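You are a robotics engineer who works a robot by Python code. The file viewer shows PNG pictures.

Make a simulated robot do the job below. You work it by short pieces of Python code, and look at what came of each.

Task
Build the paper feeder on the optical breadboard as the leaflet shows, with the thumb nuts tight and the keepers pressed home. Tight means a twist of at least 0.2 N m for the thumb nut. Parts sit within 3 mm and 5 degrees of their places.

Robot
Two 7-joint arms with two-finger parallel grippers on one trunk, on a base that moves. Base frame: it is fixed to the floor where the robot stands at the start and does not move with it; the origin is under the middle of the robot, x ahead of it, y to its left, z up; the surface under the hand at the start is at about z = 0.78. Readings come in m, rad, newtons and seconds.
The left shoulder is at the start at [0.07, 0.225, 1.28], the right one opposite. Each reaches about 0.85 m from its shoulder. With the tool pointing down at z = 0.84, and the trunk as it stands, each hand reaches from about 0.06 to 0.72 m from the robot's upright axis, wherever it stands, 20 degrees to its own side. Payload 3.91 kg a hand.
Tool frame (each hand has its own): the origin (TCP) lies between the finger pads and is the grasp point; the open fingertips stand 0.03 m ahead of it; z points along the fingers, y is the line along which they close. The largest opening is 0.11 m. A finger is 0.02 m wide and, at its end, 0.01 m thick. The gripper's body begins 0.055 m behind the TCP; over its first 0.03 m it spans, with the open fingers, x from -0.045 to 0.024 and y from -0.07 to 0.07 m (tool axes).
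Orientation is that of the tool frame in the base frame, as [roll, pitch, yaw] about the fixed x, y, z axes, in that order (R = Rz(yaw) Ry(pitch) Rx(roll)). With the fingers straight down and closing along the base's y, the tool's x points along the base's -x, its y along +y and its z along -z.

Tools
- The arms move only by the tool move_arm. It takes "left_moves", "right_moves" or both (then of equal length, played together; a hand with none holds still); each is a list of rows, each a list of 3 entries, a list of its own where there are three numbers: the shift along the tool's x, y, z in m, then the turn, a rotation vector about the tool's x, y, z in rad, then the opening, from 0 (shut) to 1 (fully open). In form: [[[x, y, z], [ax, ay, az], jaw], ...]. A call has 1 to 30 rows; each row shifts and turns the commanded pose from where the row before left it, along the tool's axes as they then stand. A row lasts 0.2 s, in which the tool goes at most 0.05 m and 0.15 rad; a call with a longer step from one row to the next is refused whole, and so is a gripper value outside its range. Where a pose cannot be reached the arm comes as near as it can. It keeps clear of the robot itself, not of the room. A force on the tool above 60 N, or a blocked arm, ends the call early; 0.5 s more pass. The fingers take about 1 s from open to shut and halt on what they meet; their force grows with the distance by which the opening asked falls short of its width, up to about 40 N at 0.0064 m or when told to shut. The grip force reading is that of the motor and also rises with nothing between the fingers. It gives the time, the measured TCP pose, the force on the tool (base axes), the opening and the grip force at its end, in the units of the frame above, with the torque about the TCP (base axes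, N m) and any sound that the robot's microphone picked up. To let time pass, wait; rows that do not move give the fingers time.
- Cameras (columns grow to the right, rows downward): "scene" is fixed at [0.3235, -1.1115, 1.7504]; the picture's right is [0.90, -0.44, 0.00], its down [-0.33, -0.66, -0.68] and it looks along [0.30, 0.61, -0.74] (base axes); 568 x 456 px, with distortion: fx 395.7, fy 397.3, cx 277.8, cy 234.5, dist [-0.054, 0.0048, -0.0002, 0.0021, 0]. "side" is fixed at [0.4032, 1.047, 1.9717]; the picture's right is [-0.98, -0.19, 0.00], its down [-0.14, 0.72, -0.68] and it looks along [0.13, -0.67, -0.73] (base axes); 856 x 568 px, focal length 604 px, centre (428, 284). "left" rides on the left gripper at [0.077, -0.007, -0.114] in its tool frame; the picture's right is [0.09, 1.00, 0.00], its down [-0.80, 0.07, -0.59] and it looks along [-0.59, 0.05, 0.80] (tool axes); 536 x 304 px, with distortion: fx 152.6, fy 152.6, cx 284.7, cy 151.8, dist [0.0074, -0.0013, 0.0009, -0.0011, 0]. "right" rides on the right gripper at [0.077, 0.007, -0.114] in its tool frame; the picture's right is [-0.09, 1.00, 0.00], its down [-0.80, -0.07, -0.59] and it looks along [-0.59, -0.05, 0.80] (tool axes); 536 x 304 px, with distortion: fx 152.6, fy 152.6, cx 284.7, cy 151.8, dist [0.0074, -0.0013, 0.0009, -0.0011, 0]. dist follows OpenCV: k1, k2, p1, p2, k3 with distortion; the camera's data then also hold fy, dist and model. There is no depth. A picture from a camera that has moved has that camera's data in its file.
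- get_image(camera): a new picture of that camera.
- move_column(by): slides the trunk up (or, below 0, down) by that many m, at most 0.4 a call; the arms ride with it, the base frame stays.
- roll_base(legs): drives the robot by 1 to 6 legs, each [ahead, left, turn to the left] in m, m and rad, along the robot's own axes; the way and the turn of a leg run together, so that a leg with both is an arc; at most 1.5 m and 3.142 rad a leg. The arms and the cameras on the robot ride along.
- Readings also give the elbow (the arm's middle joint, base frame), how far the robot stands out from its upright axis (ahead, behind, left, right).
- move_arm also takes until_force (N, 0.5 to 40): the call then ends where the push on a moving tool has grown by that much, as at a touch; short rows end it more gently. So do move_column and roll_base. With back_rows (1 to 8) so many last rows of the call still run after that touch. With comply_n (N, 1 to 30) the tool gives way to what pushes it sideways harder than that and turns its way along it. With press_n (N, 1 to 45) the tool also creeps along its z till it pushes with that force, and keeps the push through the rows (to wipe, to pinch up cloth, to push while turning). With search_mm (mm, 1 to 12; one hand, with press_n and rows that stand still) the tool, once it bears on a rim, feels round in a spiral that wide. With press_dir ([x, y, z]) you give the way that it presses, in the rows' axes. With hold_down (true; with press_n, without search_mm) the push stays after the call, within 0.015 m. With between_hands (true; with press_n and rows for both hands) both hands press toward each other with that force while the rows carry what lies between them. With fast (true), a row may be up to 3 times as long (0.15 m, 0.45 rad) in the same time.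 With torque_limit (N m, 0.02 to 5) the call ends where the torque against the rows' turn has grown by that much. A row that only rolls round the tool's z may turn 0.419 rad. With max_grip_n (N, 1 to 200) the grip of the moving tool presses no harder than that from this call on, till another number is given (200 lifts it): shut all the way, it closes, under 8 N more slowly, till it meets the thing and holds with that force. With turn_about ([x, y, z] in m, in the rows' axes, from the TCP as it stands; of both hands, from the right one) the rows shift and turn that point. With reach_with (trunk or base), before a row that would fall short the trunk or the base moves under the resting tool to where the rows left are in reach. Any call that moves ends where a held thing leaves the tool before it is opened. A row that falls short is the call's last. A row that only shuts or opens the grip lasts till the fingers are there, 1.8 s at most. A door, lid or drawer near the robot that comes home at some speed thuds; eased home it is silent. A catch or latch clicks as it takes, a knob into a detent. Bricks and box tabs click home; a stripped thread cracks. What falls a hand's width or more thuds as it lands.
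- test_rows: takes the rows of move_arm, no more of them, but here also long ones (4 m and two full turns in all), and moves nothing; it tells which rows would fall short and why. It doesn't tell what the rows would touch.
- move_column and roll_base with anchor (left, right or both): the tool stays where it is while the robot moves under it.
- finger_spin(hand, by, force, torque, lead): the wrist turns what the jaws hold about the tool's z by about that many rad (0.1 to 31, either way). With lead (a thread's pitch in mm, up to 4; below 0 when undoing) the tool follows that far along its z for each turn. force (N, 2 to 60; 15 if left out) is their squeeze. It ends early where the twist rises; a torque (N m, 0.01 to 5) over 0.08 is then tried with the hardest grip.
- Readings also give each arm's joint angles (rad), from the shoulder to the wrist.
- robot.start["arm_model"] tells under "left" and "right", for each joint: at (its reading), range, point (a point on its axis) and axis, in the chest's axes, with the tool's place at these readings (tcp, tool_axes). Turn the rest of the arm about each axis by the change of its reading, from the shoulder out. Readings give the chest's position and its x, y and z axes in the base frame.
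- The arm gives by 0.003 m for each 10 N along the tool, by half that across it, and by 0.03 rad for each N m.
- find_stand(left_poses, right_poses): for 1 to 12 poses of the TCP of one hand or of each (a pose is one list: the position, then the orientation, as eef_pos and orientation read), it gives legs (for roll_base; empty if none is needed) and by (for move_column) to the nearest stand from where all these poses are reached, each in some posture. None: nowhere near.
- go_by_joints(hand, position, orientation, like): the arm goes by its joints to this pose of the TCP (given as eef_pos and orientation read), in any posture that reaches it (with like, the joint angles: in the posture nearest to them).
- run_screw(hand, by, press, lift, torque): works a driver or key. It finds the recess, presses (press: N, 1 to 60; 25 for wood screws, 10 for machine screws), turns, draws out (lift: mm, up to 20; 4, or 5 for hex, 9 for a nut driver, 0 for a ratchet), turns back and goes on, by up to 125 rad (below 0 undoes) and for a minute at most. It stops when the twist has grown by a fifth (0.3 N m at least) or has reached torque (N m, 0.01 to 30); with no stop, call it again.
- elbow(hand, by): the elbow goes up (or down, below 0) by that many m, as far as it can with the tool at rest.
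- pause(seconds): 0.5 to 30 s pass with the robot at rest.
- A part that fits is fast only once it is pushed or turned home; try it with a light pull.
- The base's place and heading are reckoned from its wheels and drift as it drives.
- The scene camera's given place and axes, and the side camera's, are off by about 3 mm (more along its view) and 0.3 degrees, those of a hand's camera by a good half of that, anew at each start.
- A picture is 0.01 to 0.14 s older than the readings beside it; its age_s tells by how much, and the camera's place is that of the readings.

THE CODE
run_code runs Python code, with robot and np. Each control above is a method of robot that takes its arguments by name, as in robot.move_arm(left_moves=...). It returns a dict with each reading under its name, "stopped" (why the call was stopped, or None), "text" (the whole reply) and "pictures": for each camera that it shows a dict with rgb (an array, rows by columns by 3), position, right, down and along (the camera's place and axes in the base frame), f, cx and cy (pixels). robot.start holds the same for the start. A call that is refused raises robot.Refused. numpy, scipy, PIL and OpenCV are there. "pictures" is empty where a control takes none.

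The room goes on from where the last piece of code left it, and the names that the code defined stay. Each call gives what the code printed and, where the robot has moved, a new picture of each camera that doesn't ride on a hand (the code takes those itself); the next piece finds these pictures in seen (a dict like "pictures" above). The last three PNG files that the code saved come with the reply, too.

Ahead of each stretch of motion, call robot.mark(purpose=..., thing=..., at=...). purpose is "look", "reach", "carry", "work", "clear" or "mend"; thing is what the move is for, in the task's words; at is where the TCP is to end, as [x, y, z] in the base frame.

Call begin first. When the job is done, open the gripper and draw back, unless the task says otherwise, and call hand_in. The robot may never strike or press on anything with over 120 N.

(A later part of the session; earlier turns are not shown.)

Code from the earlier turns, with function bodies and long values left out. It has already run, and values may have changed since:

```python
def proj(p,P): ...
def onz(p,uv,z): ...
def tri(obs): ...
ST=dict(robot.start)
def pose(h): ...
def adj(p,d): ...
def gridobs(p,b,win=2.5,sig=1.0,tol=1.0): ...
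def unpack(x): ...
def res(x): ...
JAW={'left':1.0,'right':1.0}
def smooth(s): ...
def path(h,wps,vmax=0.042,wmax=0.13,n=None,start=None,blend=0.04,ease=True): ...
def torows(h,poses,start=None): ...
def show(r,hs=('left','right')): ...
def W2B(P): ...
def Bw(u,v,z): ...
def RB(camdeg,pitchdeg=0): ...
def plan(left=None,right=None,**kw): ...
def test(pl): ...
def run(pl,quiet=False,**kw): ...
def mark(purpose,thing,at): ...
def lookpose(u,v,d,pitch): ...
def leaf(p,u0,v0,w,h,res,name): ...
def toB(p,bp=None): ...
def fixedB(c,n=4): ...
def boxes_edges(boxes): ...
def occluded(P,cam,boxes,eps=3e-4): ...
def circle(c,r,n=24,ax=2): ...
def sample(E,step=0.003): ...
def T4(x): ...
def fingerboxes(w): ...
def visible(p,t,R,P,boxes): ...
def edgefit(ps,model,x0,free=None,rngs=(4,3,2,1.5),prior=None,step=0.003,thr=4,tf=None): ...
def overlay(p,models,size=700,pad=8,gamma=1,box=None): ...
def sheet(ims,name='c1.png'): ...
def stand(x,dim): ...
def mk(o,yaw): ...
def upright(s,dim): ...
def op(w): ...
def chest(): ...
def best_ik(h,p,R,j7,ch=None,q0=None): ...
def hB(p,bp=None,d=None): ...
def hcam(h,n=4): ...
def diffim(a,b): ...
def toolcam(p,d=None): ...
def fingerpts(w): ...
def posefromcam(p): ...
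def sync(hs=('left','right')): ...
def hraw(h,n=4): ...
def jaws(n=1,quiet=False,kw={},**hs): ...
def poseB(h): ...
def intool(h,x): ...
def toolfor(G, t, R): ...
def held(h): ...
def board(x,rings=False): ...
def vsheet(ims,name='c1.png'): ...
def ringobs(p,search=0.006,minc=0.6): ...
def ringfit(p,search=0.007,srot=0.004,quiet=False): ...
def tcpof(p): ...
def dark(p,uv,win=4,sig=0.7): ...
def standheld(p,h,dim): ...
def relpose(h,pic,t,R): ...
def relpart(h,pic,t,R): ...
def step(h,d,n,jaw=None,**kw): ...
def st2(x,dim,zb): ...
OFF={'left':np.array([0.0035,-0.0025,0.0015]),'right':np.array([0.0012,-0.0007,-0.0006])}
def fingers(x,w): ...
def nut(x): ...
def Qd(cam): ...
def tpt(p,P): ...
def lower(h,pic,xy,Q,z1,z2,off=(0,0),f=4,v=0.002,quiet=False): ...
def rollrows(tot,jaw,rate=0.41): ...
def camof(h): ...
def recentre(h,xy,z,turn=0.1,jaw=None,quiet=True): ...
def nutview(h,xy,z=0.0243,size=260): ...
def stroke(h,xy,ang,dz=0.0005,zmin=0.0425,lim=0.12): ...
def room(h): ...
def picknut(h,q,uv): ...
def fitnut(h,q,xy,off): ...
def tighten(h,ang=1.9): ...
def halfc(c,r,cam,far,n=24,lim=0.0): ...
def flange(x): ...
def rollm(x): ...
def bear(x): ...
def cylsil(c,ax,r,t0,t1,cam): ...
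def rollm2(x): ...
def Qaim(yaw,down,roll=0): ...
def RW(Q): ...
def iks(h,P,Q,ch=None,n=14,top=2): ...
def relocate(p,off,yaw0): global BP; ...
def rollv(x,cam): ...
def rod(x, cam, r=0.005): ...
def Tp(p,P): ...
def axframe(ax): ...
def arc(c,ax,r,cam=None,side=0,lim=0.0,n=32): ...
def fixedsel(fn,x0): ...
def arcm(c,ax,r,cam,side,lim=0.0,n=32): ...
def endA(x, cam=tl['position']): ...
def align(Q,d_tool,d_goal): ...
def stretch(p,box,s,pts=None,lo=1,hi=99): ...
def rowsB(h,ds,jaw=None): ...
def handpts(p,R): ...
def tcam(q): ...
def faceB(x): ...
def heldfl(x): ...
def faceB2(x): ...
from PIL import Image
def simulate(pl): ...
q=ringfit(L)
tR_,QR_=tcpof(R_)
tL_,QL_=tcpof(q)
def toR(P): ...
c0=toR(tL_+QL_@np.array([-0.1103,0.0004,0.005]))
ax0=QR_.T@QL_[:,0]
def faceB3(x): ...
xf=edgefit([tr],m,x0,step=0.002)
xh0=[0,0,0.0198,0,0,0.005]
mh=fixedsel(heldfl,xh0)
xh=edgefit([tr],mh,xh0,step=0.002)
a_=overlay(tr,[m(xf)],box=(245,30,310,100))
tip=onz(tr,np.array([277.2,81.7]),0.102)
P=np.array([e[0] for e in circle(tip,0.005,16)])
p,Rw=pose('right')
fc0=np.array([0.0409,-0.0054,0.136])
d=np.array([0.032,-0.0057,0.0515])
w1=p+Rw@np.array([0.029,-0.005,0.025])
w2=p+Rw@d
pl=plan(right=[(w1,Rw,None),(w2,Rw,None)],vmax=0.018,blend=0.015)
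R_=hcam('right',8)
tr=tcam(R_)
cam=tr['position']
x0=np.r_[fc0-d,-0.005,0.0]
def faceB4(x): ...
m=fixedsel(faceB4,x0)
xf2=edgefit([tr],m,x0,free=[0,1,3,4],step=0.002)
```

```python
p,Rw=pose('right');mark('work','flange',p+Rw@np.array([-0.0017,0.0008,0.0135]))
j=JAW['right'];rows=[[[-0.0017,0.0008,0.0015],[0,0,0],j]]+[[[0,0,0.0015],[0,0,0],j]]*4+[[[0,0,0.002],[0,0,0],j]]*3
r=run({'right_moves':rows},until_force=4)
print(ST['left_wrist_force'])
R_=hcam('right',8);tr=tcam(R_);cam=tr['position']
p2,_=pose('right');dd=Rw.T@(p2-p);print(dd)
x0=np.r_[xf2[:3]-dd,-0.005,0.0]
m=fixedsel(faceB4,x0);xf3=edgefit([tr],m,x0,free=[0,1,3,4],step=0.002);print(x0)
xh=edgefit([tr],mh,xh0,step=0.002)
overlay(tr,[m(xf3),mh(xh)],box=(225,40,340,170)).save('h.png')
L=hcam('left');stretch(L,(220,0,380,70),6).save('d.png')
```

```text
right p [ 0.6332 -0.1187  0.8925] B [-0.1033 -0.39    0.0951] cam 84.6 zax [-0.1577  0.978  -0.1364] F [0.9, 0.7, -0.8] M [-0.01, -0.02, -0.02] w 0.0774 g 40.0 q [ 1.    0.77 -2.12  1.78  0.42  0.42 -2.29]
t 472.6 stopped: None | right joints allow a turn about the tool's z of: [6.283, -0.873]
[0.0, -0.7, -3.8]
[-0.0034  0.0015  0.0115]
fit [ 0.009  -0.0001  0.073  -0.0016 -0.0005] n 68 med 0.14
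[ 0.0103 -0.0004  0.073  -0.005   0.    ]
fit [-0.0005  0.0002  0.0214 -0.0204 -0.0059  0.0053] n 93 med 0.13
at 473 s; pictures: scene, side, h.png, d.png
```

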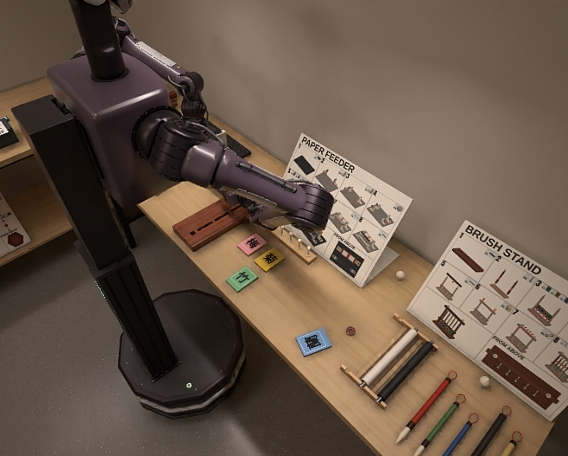

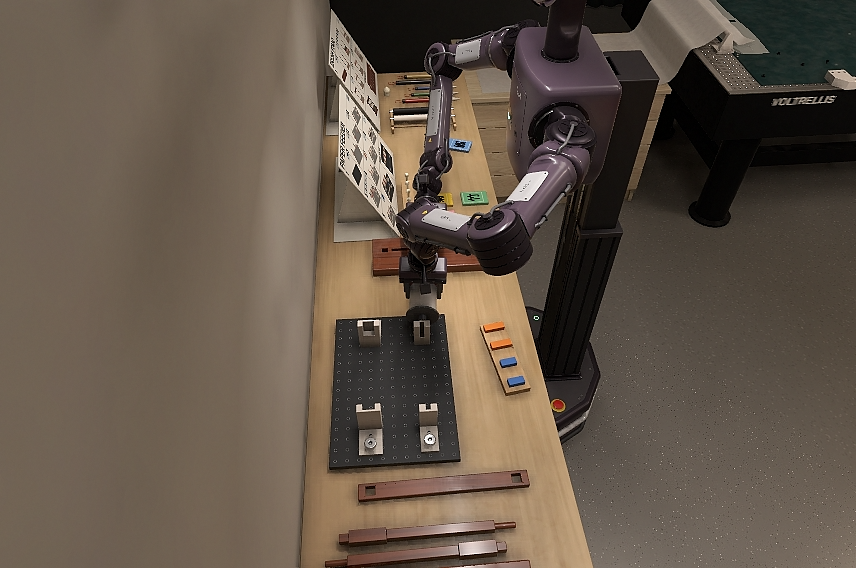

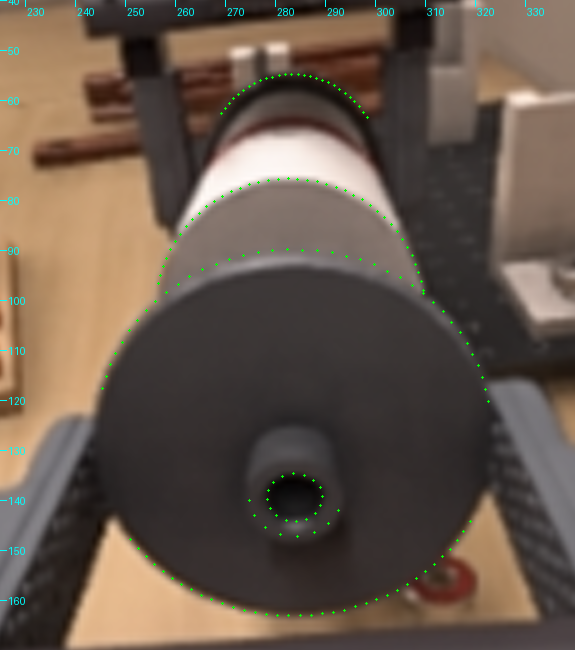

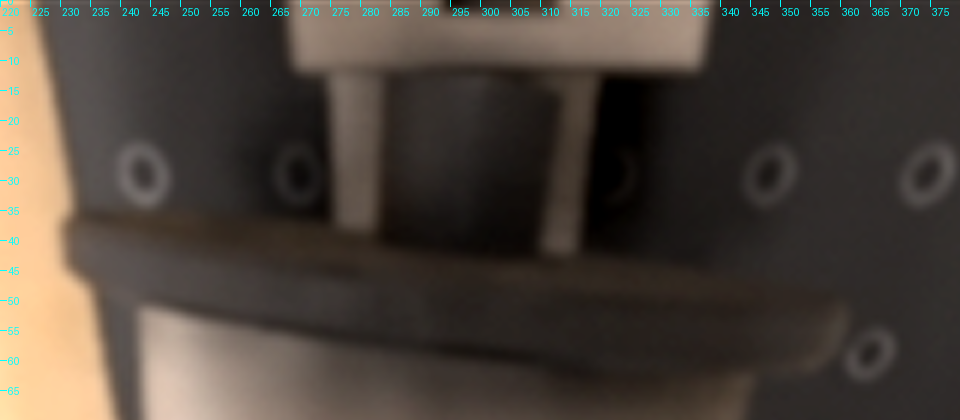

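```python
p,Rw=pose('right');mark('work','flange',p+Rw@np.array([0.0096,0,0.047]))
j=JAW['right'];ds=[[0.002,0,0.001],[0.003,0,0.002],[0.003,0,0.003],[0.0016,0,0.004],[0,0,0.004],[0,0,0.004],[0,0,0.003],[0,0,0.002],[0,0,0.002],[0,0,0.002],[0,0,0.002]]+[[0,0,0.004]]*3+[[0,0,0.002]]*6
r=run({'right_moves':[[d,[0,0,0],j] for d in ds]},until_force=5)
print(ST['left_wrist_force'])
R_=hcam('right',8);tr=tcam(R_);cam=tr['position']
p2,_=pose('right');dd=Rw.T@(p2-p);print(dd)
xh=edgefit([tr],mh,xh0,step=0.002)
overlay(tr,[mh(xh)],box=(225,40,340,170),gamma=0.8).save('h.png')
L=hcam('left');stretch(L,(220,0,380,70),6).save('d.png')
```

```text
right p [ 0.6256 -0.0702  0.8947] B [-0.0987 -0.3411  0.0973] cam 84.8 zax [-0.1557  0.9782 -0.1374] F [-0.1, -1.8, 1.3] M [0.05, -0.02, -0.05] w 0.0774 g 39.5 q [ 0.97  0.64 -2.06  1.74  0.4   0.33 -2.27]
t 477.1 stopped: stopped in row 20 (right hand): the force on the tool changed by as much as was asked; the commanded pose now lies on the row's line, as far along as the tool got | right joints allow a turn about the tool's z of: [6.283, -0.873] stopped in row 20 (right hand): the force on the tool changed by as much as was asked; the commanded pose now lies on the row's line, as far along as the tool got
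[1.0, -1.2, -3.8]
[0.0098 0.     0.0477]
fit [-0.0005  0.0005  0.021  -0.0063 -0.0201  0.0058] n 87 med 0.12
at 477 s; pictures: scene, side, h.png, d.png
```

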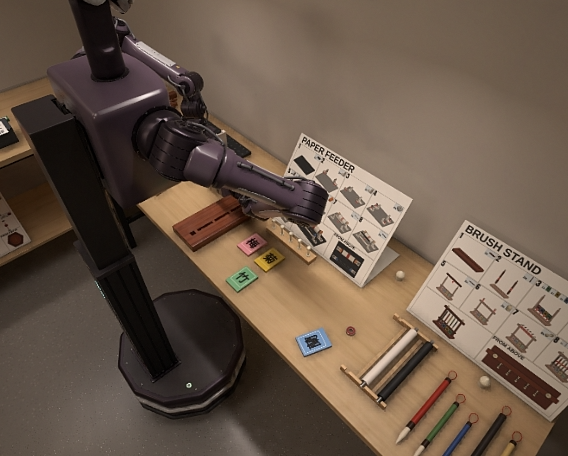

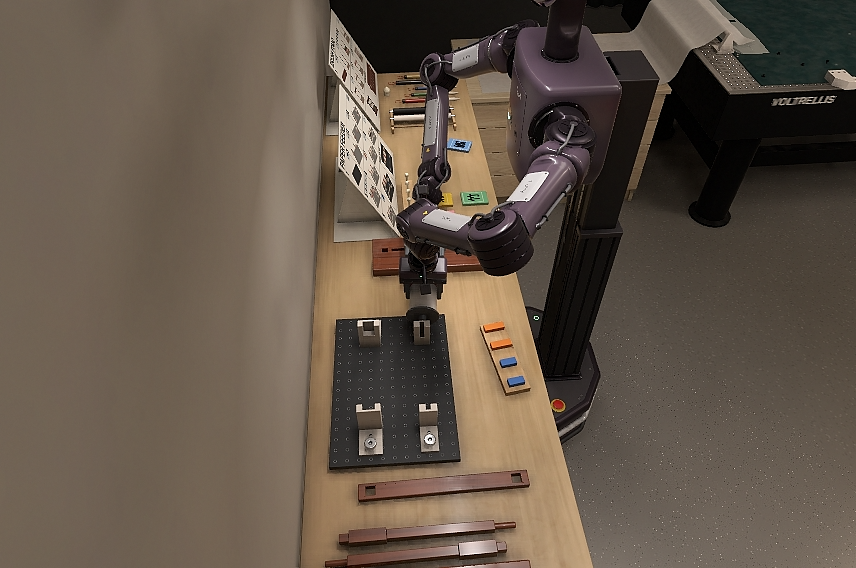

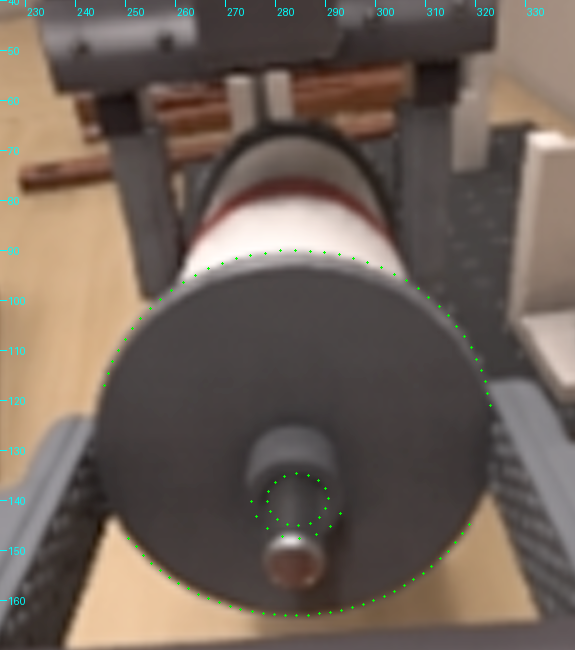

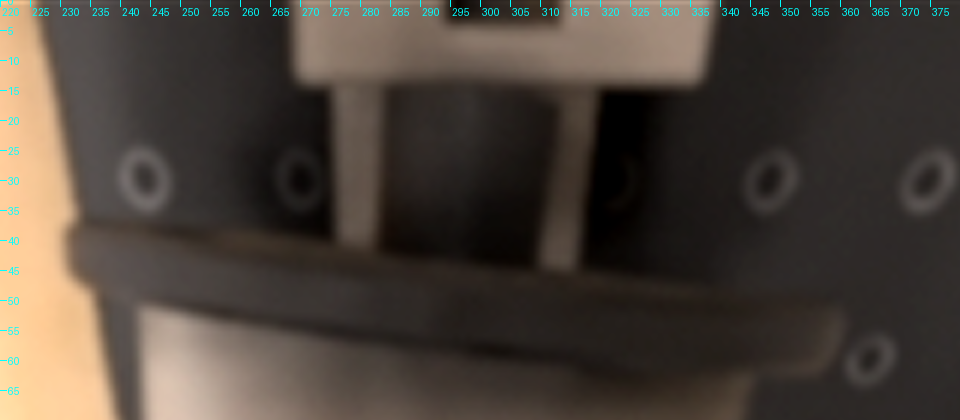

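```python
REFB=pose('right');REFB_B=poseB('right');REFq=np.array(ST['right_joint angles'])
zs=np.linspace(-0.02,0.005,26);uv=proj(tr,np.c_[np.full(26,-0.0005),np.zeros(26),zs]);print([(round(z,3),np.round(u,1)) for z,u in zip(zs,uv)][4:16])
stretch(tr,(268,120,300,165),16).save('h.png')
S=fixedB('scene');c=proj(S,np.array([-0.152,-1.003,-0.011]));print(c)
xb=edgefit([S],bear,[-0.152,-1.003,-0.011,0.013,0.005],free=[0,1])
overlay(S,[bear(xb)],box=(335,315,367,347)).save('s.png')
for cam_ in (-20,0,20,45,85): print(cam_,iks('right',[-0.152,-1.003,0.012],Qd(cam_),top=1))
```

```text
[(np.float64(-0.016), array([283.6, 155.3])), (np.float64(-0.015), array([283.6, 154.6])), (np.float64(-0.014), array([283.6, 153.9])), (np.float64(-0.013), array([283.6, 153.1])), (np.float64(-0.012), array([283.6, 152.4])), (np.float64(-0.011), array([283.6, 151.7])), (np.float64(-0.01), array([283.6, 151. ])), (np.float64(-0.009), array([283.6, 150.3])), (np.float64(-0.008), array([283.6, 149.6])), (np.float64(-0.007), array([283.6, 148.9])), (np.float64(-0.006), array([283.6, 148.2])), (np.float64(-0.005), array([283.6, 147.6]))]
[350.3061 328.8316]
fit [-0.1551 -1.0059 -0.011   0.013   0.005 ] n 36 med 0.14
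-20 [(np.float64(0.1), np.float64(0.64), array([ 1.17,  1.56, -1.92,  1.45, -0.83,  0.08, -1.3 ]))]
0 [(np.float64(0.1), np.float64(0.64), array([ 1.07,  1.56, -1.81,  1.45, -0.83,  0.08, -1.65]))]
20 [(np.float64(0.1), np.float64(0.64), array([ 1.11,  1.56, -1.85,  1.45, -0.83,  0.08, -1.99]))]
45 [(np.float64(0.2), np.float64(0.57), array([ 1.14,  1.56, -1.89,  1.45, -0.83,  0.08, -2.43]))]
85 [(np.float64(0.2), np.float64(0.2), array([-0.95,  1.94, -0.24,  1.52, -0.36,  0.26, -2.76]))]
at 477 s; pictures: h.png, s.png
```

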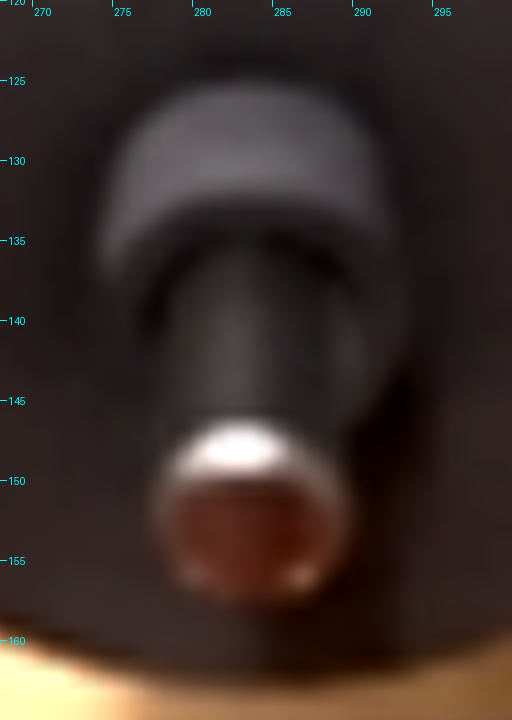

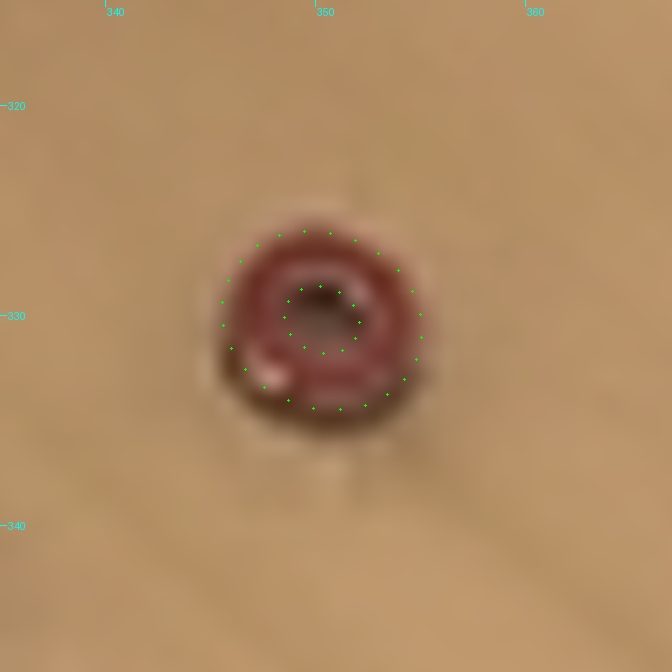

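```python
p,Rw=pose('right');B2=np.array([-0.153,-1.004]);Qb2=Qd(30)
w0=p-Rw[:,2]*0.055
w1=Bw(-0.125,-0.50,0.135);w2=Bw(-0.15,-0.90,0.11);w3=Bw(B2[0],B2[1],0.055)
JAW['right']=op(0.092)
pl=plan(right=[(w0,Rw,None),(w1,RW(Qaim(78,24)),op(0.08)),(w2,RW(Qaim(38,82)),op(0.048)),(w3,RW(Qb2),op(0.045))],vmax=0.047,wmax=0.14);r=test(pl)
JAW['right']=0
for pr,Qr in simulate(pl)['right']:
    H=handpts(pr,Qr);print(pr,'minz',round(H[:,2].min(),3),'maxu',round(H[:,0].max(),3),'leaf',round((-0.035+(H[:,2]+0.0125)*0.583-H[:,0])[H[:,1]<-0.5].min(),3) if (H[:,1]<-0.5).any() else None)
```

```text
16 rows
every row is in reach
[-0.0987 -0.3415  0.0982] minz 0.061 maxu -0.026 leaf 0.162
[-0.1008 -0.3642  0.1013] minz 0.064 maxu -0.028 leaf 0.166
[-0.1065 -0.4089  0.1097] minz 0.075 maxu -0.034 leaf 0.073
[-0.1153 -0.4524  0.1217] minz 0.094 maxu -0.042 leaf 0.083
[-0.1231 -0.4962  0.1313] minz 0.112 maxu -0.049 leaf 0.103
[-0.1276 -0.5409  0.1324] minz 0.115 maxu -0.054 leaf 0.093
[-0.1304 -0.5861  0.1296] minz 0.108 maxu -0.057 leaf 0.093
[-0.1332 -0.6314  0.1268] minz 0.101 maxu -0.062 leaf 0.093
[-0.136  -0.6766  0.124 ] minz 0.095 maxu -0.068 leaf 0.095
[-0.1389 -0.7218  0.1211] minz 0.09 maxu -0.074 leaf 0.098
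[-0.1417 -0.767   0.1183] minz 0.086 maxu -0.081 leaf 0.103
[-0.1445 -0.8122  0.1155] minz 0.083 maxu -0.088 leaf 0.109
[-0.1473 -0.8574  0.1127] minz 0.081 maxu -0.092 leaf 0.115
[-0.1498 -0.9015  0.1052] minz 0.075 maxu -0.083 leaf 0.12
[-0.1512 -0.943   0.0872] minz 0.057 maxu -0.077 leaf 0.115
[-0.1524 -0.9837  0.0657] minz 0.036 maxu -0.07 leaf 0.108
[-0.153 -1.004  0.055] minz 0.025 maxu -0.066 leaf 0.105
at 477 s; pictures: scene, side
```

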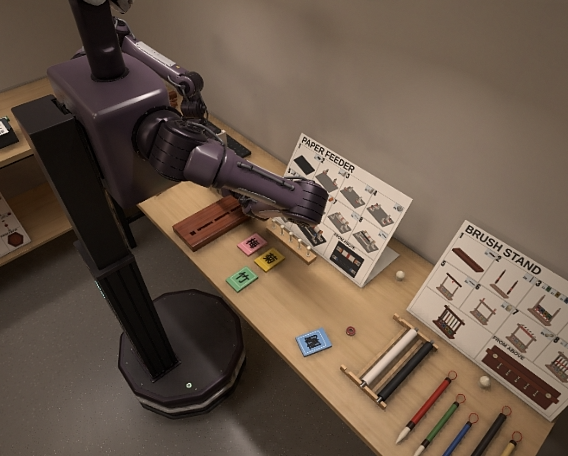

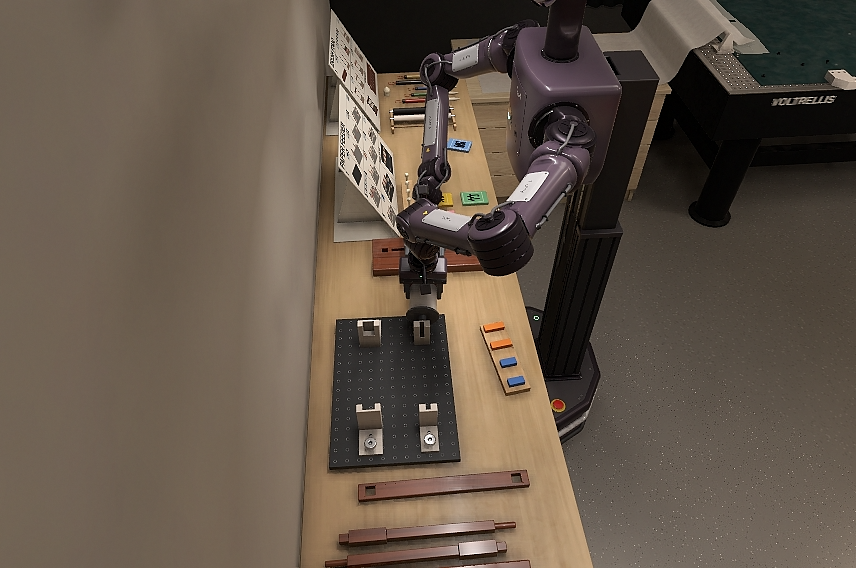

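```python
mark('clear','flange',w0);r=jaws(right=op(0.092),quiet=True);print(ST['right_grip_width'],ST['right_wrist_force'])
R_=hcam('right',8);trB=tcam(R_)
mark('reach','bearing',w3);r=run(pl)
R_=hcam('right',6);c=proj(R_,np.r_[B2,-0.011]);print(c)
xb=edgefit([R_],bear,[B2[0],B2[1],-0.011,0.013,0.005],free=[0,1],rngs=(6,4,2,1.5),step=0.001)
Image.fromarray(R_['rgb'].astype(np.uint8)).resize((1072,608),Image.LANCZOS).save('d.png')
overlay(R_,[bear(xb)],pad=12).save('h.png')
print(ST['left_wrist_force'],poseB('left')[0])
```

```text
0.0924 [-0.2, -0.3, -0.3]
right p [ 0.7367 -0.7256  0.852 ] B [-0.152  -1.0037  0.0546] cam 30.2 zax [ 0.0017  0.0039 -1.    ] F [0.3, 0.4, -0.4] M [0.03, -0.04, 0.02] w 0.0456 g 0.0 q [ 1.12  1.68 -1.72  1.56 -0.98  0.05 -2.2 ]
t 482.1 stopped: None | right joints allow a turn about the tool's z of: [5.236, -0.698]
[284.6122 116.9474]
fit [-0.1526 -1.0007 -0.011   0.013   0.005 ] n 95 med 0.14
[0.3, 0.2, -4.2] [-0.0879 -0.2123  0.0839]
at 482 s; pictures: scene, side, d.png, h.png
```

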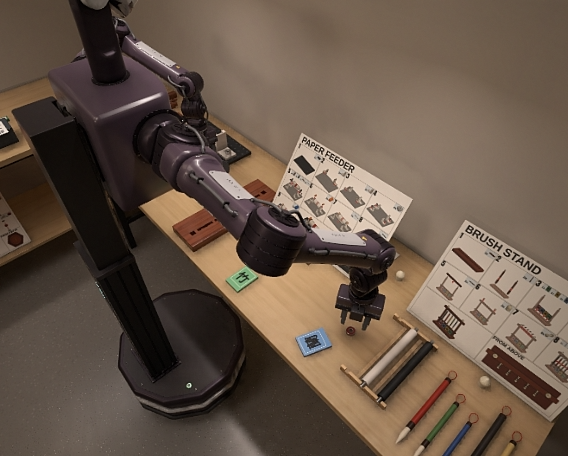

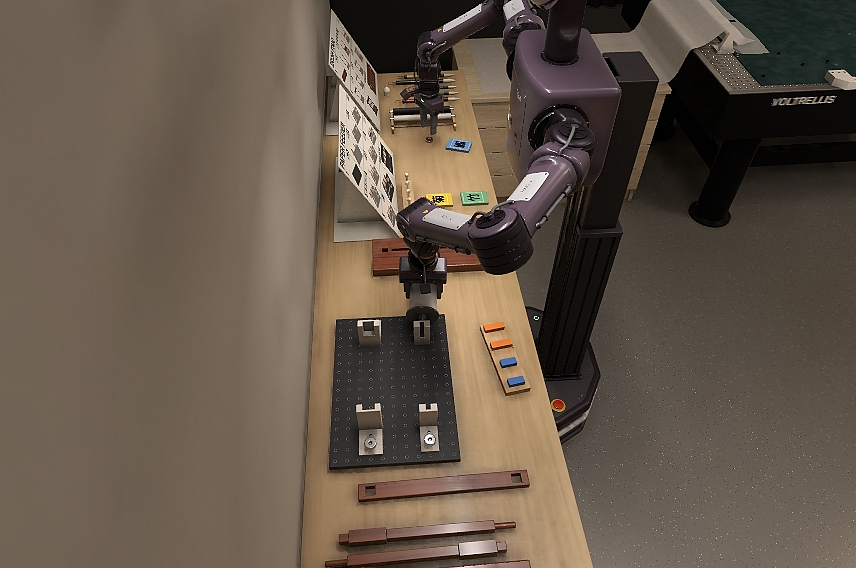

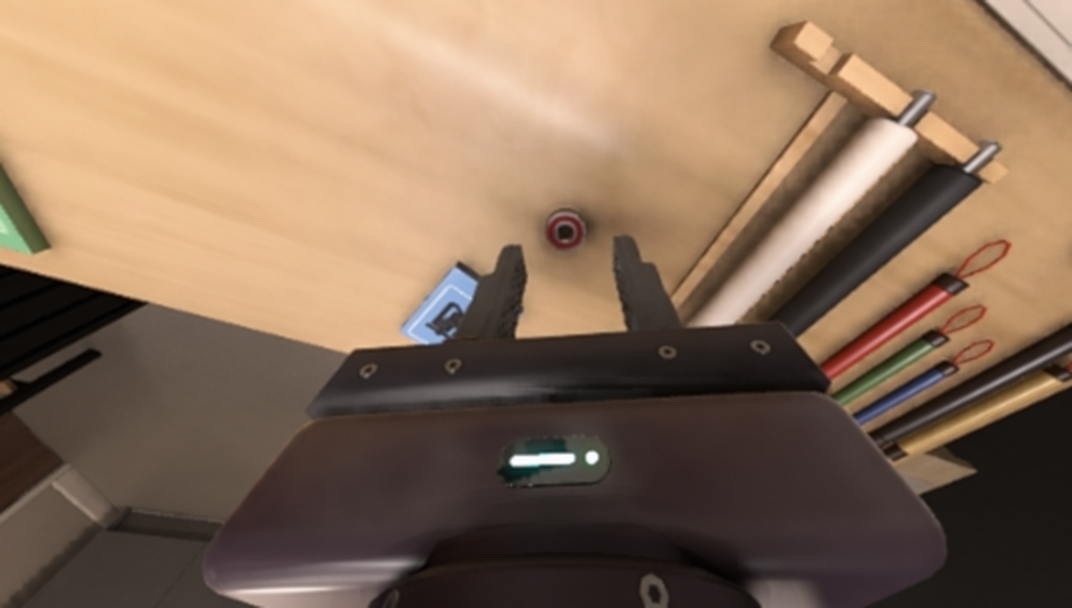

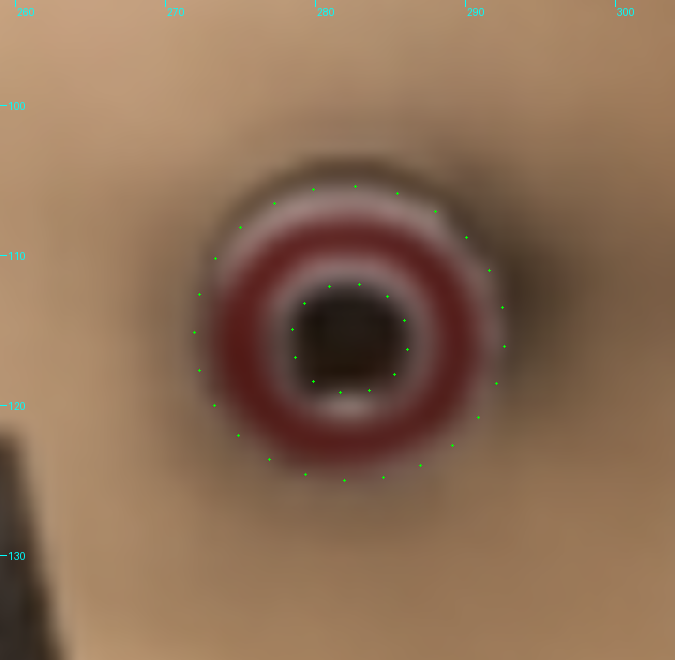

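```python
Qb2=Qd(30);a1=relpose('right',R_,np.r_[xb[:2],0.022],Qb2);a2=relpose('right',R_,np.r_[xb[:2],0.0112],Qb2)
mark('reach','bearing',a2[0])
r=run(plan(right=[(a1[0],a1[1],op(0.038))],vmax=0.02),quiet=True)
j=JAW['right']
R2=hcam('right',6)
x2=edgefit([R2],bear,xb,free=[0,1],rngs=(3,2,1.5),step=0.001);t2,Q2=tcpof(R2);print(t2,Q2.T@(x2[:3]-t2))
overlay(R2,[bear(x2)],pad=20).save('h.png')
print(tri([(R_,proj(R_,xb[:3])),(R2,proj(R2,x2[:3]))]))
edgefit([R2],bear,x2,free=[0,1,2],rngs=(2,1.5),step=0.001)
```

```text
fit [-0.1516 -1.001  -0.011   0.013   0.005 ] n 94 med 0.27
[-0.1524 -1.001   0.0225] [0.0008 0.0003 0.0335]
(array([-0.1553, -1.0023, -0.0186]), [array([ 0.3, -0.1]), array([-0.4,  0.1])])
fit [-0.1533 -1.002  -0.0154  0.013   0.005 ] n 92 med 0.27
at 483 s; pictures: scene, side, h.png
```

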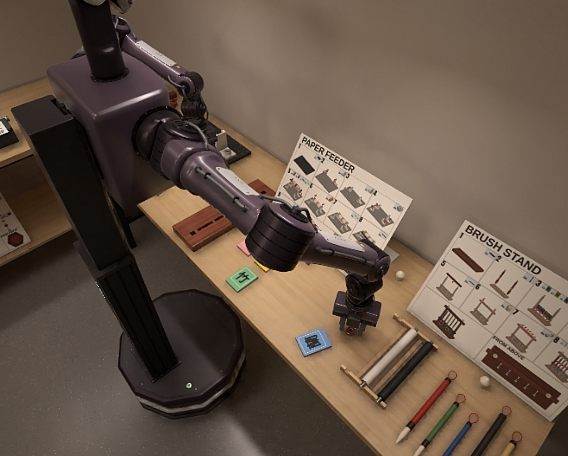

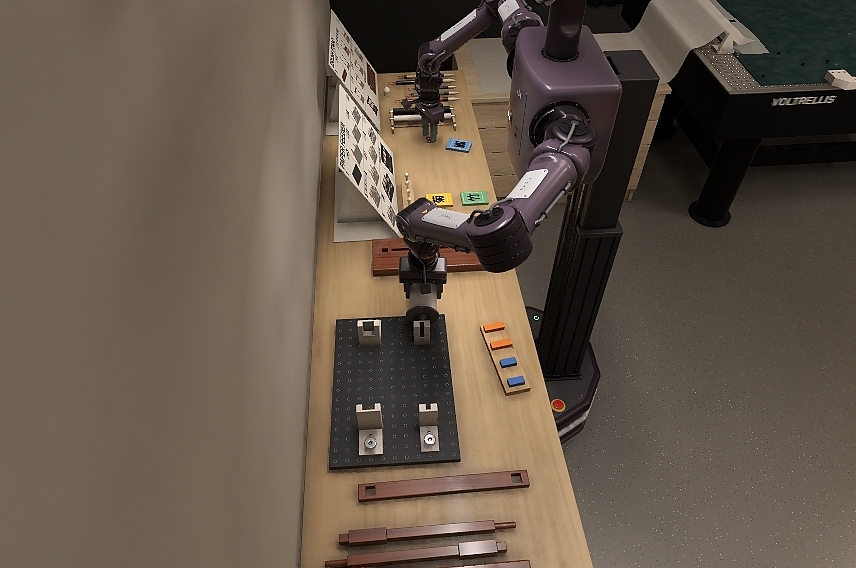

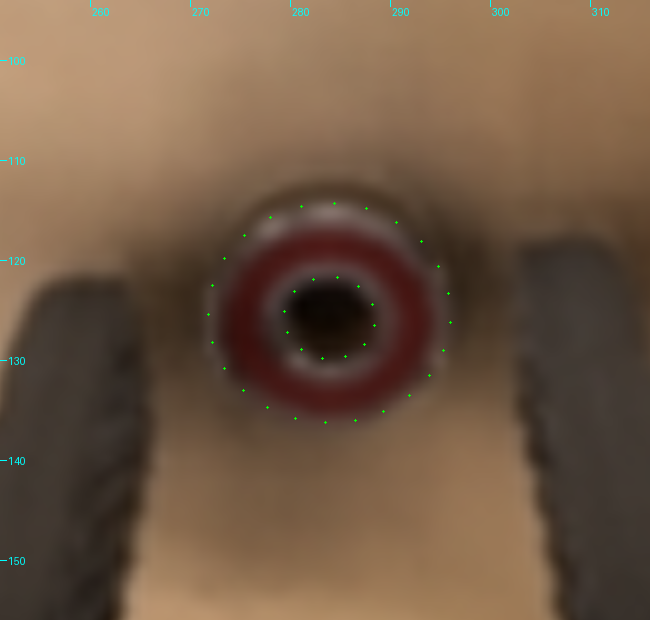

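```python
j=JAW['right'];p,Rw=pose('right')
rows=[[[0,0.0003,0.004],[0,0,0],j],[[0,0,0.003],[0,0,0],j]]+[[[0,0,0.0015],[0,0,0],j]]*6+[[[0,0,-0.0006],[0,0,0],j]]
r=run({'right_moves':rows},until_force=2.5,back_rows=1)
r=jaws(right=0.0)
R2=hcam('right',8);tr=tcam(R2);cam=tr['position']
def heldb(x):
    c=np.array(x[:3]);ax=np.array([x[3],x[4],1]);ax/=np.linalg.norm(ax)
    return arc(c,ax,x[5],n=24)+arc(c,ax,x[6],n=24),[],(np.zeros(3),np.eye(3))
xh_=edgefit([tr],heldb,[0,0,0.0225,0,0,0.0105,0.007],free=[0,1,5,6],rngs=(2,1.5),step=0.001)
overlay(tr,[heldb(xh_)],pad=14).save('h.png')
```

```text
right p [ 0.734  -0.7238  0.8109] B [-0.1542 -1.0013  0.0135] cam 29.9 zax [-0.0004 -0.0068 -1.    ] F [0.2, 0.2, 0.1] M [0.03, 0.05, -0.02] w 0.0381 g 0.1 q [ 1.04  1.58 -1.79  1.48 -0.82  0.06 -2.16]
t 485.1 stopped: None | right joints allow a turn about the tool's z of: [5.061, -0.698] a touch in row 5; it went on from row 9
right p [ 0.7342 -0.7239  0.8109] B [-0.154  -1.0014  0.0135] cam 30.0 zax [-0.0004 -0.0054 -1.    ] F [-0.6, 0.1, 0.3] M [-0.01, -0.03, 0.0] w 0.0245 g 40.2 q [ 1.04  1.58 -1.79  1.48 -0.82  0.06 -2.16]
t 485.9 stopped: None | right joints allow a turn about the tool's z of: [5.061, -0.698]
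fit [ 0.0001 -0.0002  0.0225  0.      0.      0.0116  0.0058] n 94 med 0.21
at 486 s; pictures: scene, side, h.png
```

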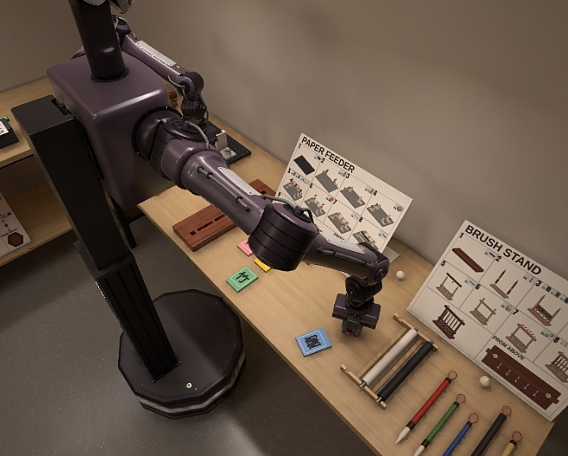

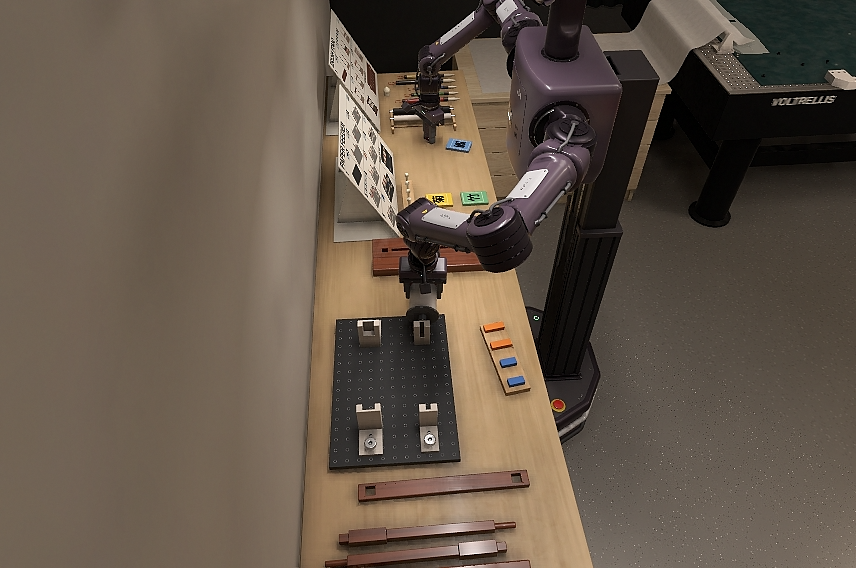

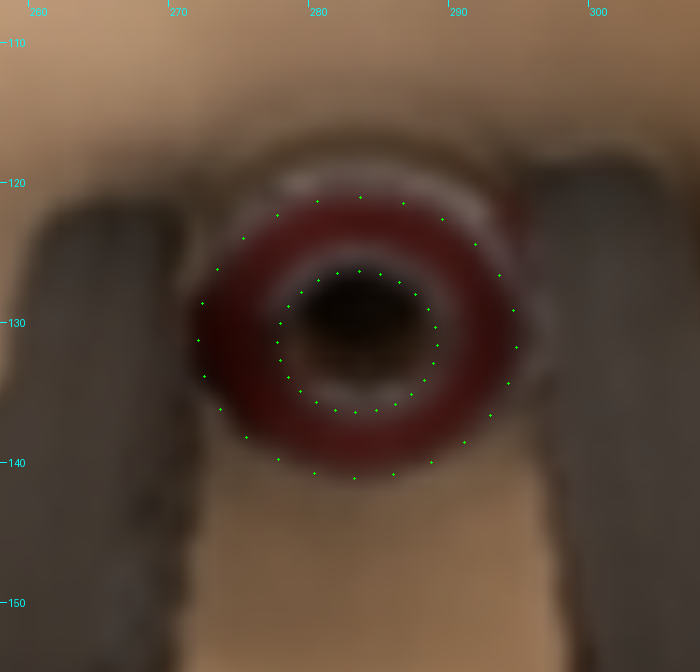

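```python
p,Rw=pose('right');pr_,Rr_=REFB
wE=pr_+Rr_@np.array([-0.001,0,-0.0545])
pl=plan(right=[(p+[0,0,0.04],Rw,None),(Bw(-0.15,-0.90,0.11),RW(Qaim(38,82)),None),(Bw(-0.12,-0.52,0.13),RW(Qaim(80,20)),None),(wE-Rr_[:,2]*0.035,Rr_,None),(wE,Rr_,None)],vmax=0.047,wmax=0.14,blend=0.03);r=test(pl)
for pr,Qr in simulate(pl)['right']:
    H=handpts(pr,Qr);print(pr,'minz',round(H[:,2].min(),3),end=' | ')
if 'every row' in r['text']:
    mark('carry','bearing',wE);r=run(pl)
    R2=hcam('right',8);tr=tcam(R2);cam=tr['position']
    Image.fromarray(R2['rgb'].astype(np.uint8)).resize((1072,608),Image.LANCZOS).save('d.png')
    stretch(tr,(245,65,325,150),9).save('h.png')
```

```text
17 rows
every row is in reach
[-0.153  -1.0013  0.0133] minz -0.017 | [-0.153  -1.0012  0.0357] minz 0.006 | [-0.1523 -0.9776  0.0666] minz 0.036 | [-0.1511 -0.9386  0.0884] minz 0.058 | [-0.1496 -0.8995  0.1068] minz 0.077 | [-0.1469 -0.8601  0.1121] minz 0.08 | [-0.1437 -0.8207  0.1142] minz 0.081 | [-0.1406 -0.7813  0.1162] minz 0.084 | [-0.1375 -0.7419  0.1183] minz 0.087 | [-0.1344 -0.7025  0.1204] minz 0.09 | [-0.1313 -0.6631  0.1225] minz 0.095 | [-0.1282 -0.6237  0.1245] minz 0.101 | [-0.1251 -0.5843  0.1266] minz 0.108 | [-0.122  -0.5449  0.1287] minz 0.108 | [-0.1176 -0.504   0.126 ] minz 0.1 | [-0.1113 -0.4609  0.1166] minz 0.084 | [-0.1056 -0.4175  0.1078] minz 0.071 | [-0.1036 -0.3954  0.1047] minz 0.068 | right p [ 0.6332 -0.1261  0.9009] B [-0.1051 -0.3972  0.1035] cam 86.5 zax [-0.1541  0.9776 -0.1432] F [-0.2, -0.5, -0.1] M [0.04, 0.02, -0.03] w 0.0245 g 40.0 q [ 0.88  0.85 -1.91  1.83  0.24  0.44 -2.39]
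t 490.4 stopped: None | right joints allow a turn about the tool's z of: [6.109, -0.873]
at 490 s; pictures: scene, side, d.png, h.png
```

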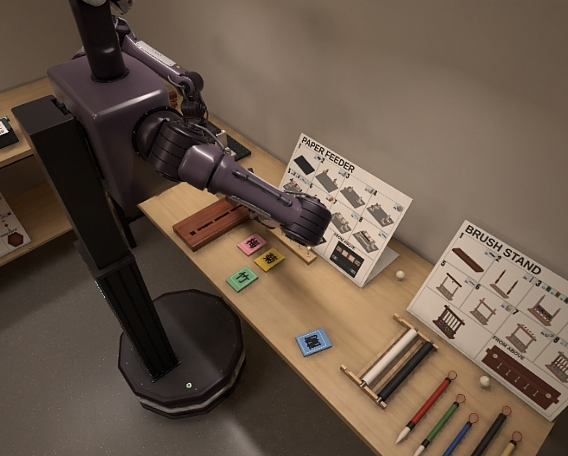

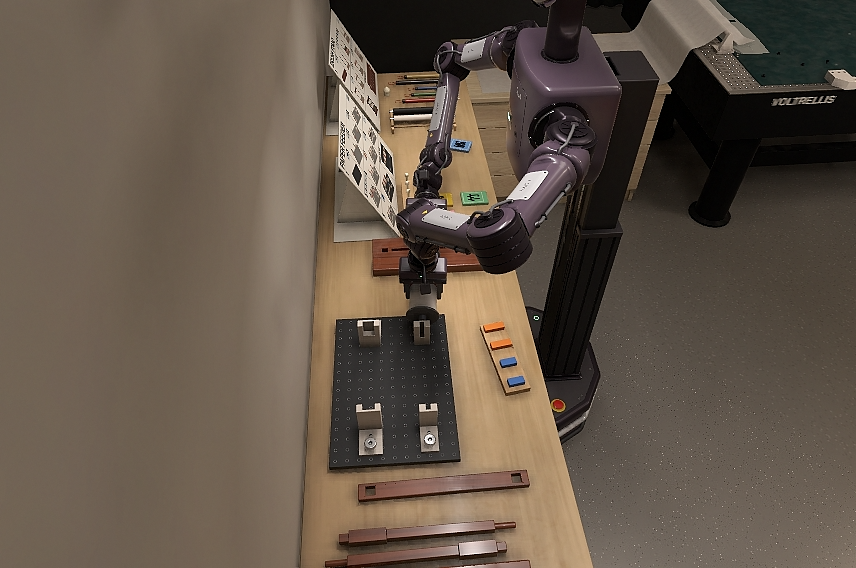

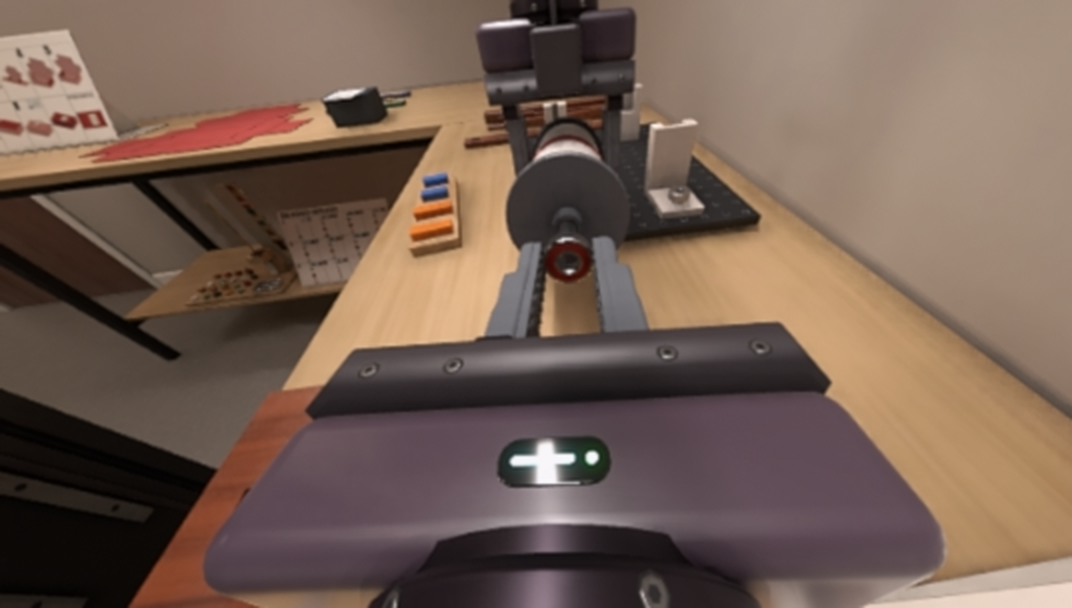

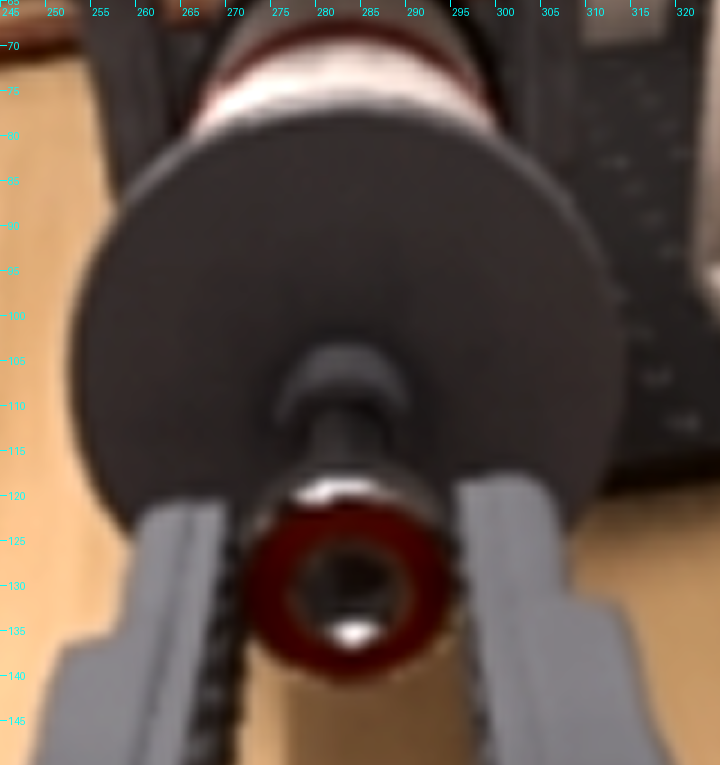

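```python
def discm(x):
    c=np.array(x[:3]);ax=np.array([x[3],x[4],1]);ax/=np.linalg.norm(ax);E=[];K=[]
    for e,k in [arcm(c+0.004*ax,ax,0.04,cam,1,0.25,48),arcm(c,ax,0.04,cam,-1,0.1,48)]:
        E+=e;K+=k
    return E,K
def discsel(x0,vmax):
    E,K=discm(np.array(x0,float));K=[k and proj(tr,e[0])[1]<vmax for e,k in zip(E,K)]
    return lambda x:([e for e,k in zip(discm(x)[0],K) if k],[],(np.zeros(3),np.eye(3)))
x0=[0,0,0.0755,0,0];m=discsel(x0,124);xd=edgefit([tr],m,x0,free=[0,1,2],step=0.002)
xd_=edgefit([tr],m,x0,free=[0,1],step=0.002)
xh_=edgefit([tr],heldb,[0.0005,0,0.0225,0,0,0.0112,0.0068],free=[0,1,5,6],rngs=(1.5,1.2),step=0.001)
overlay(tr,[m(xd),heldb(xh_)],box=(245,65,325,150),gamma=0.7).save('h.png')
m0=discsel([0,0,0.0208,0,0],1e3);print('at release');x00=edgefit([trB],m0,[0,0,0.0208,0,0],free=[0,1,2],step=0.002)
print('tip at release',[onz(trB,np.array([283.6,152.]),x00[2]-0.014-k) for k in (0.016,0.017)])
stretch(trB,(268,120,300,165),16).save('d.png')
```

```text
fit [ 0.0019 -0.      0.076   0.      0.    ] n 49 med 0.25
fit [ 0.0002 -0.      0.0755  0.      0.    ] n 50 med 0.62
fit [0.0009 0.0001 0.0225 0.     0.     0.0118 0.0071] n 87 med 0.22
at release
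fit [-0.0015  0.0001  0.0208  0.      0.    ] n 84 med 0.12
tip at release [array([-0.0021, -0.0002, -0.0092]), array([-0.0014, -0.0001, -0.0102])]
at 490 s; pictures: h.png, d.png
```

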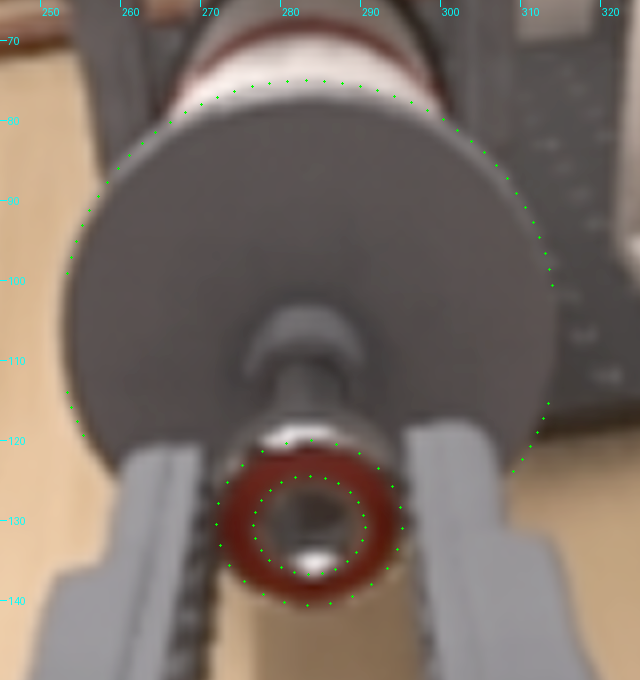

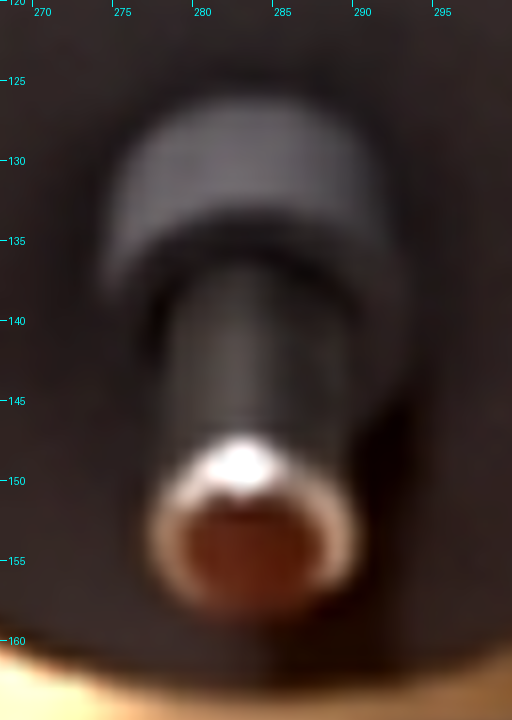

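```python
def hubm(x):
    c=np.array(x[:3]);ax=np.array([0,0,1.]);E=[];K=[]
    for e,k in [arcm(c,ax,0.00875,cam,1,0.5,24),arcm(c-x[3]*ax,ax,0.00875,cam,1,0.5,24)]: E+=e;K+=k
    return E,K
mm=fixedsel(hubm,[0,0,0.02,0.014])
h0=edgefit([trB],mm,[-0.0015,0,0.0208,0.014],free=[0,1,3],step=0.0007,rngs=(2,1.5),thr=2)
h1=edgefit([tr],mm,[0.0015,0,0.076,0.014],free=[0,1,3],step=0.0007,rngs=(2,1.5),thr=2)
overlay(tr,[mm(h1)],box=(268,95,300,125),gamma=0.7).save('h.png')
```

```text
fit [-0.0018 -0.0001  0.0208  0.0133] n 47 med 0.1
fit [ 0.0019 -0.0004  0.076   0.014 ] n 48 med 0.1
at 490 s; pictures: h.png
```

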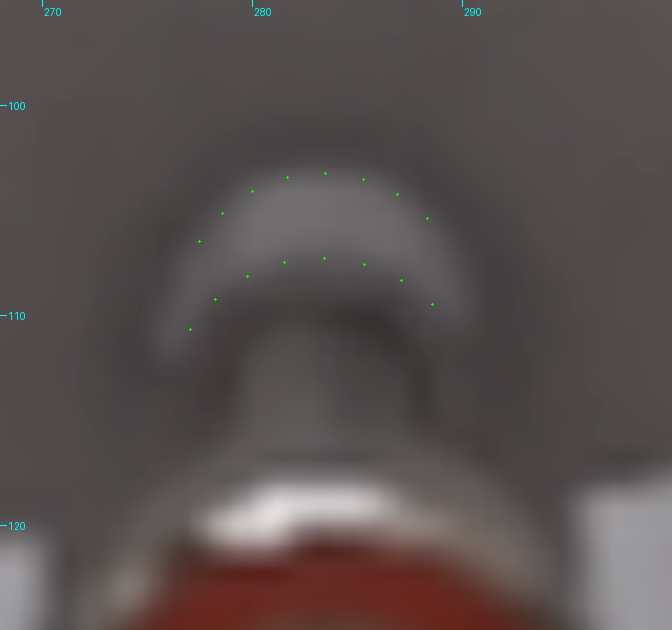

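```python
p,Rw=pose('right');mark('work','bearing',p+Rw@np.array([0.0009,-0.0002,0.031]))
j=JAW['right'];ds=[[0.0009,-0.0002,0.004],[0,0,0.004],[0,0,0.003]]+[[0,0,0.0015]]*4+[[0,0,0.003]]*4+[[0,0,0.0015]]*4
r=run({'right_moves':[[d,[0,0,0],j] for d in ds]},until_force=5)
print(ST['left_wrist_force'])
R2=hcam('right',8);tr=tcam(R2);cam=tr['position']
p2,_=pose('right');dd=Rw.T@(p2-p);print(dd)
m=discsel(np.r_[xd[:3]-dd,0,0],122);xd2=edgefit([tr],m,np.r_[xd[:3]-dd,0,0],free=[0,1,2],step=0.002)
stretch(tr,(240,70,330,160),9).save('h.png')
```

```text
right p [ 0.63   -0.095   0.8962] B [-0.1006 -0.3662  0.0988] cam 86.5 zax [-0.1531  0.9778 -0.1432] F [0.3, -0.2, -0.3] M [0.03, -0.02, 0.01] w 0.0245 g 39.7 q [ 0.86  0.76 -1.89  1.78  0.23  0.39 -2.38]
t 494.0 stopped: stopped in row 15 (right hand): the force on the tool changed by as much as was asked; the commanded pose now lies on the row's line, as far along as the tool got | right joints allow a turn about the tool's z of: [6.283, -0.873] stopped in row 15 (right hand): the force on the tool changed by as much as was asked; the commanded pose now lies on the row's line, as far along as the tool got
[1.4, -1.7, -4.3]
[0.0006 0.0007 0.0302]
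fit [0.0013 0.0002 0.0421 0.     0.    ] n 40 med 0.14
at 494 s; pictures: scene, side, h.png
```

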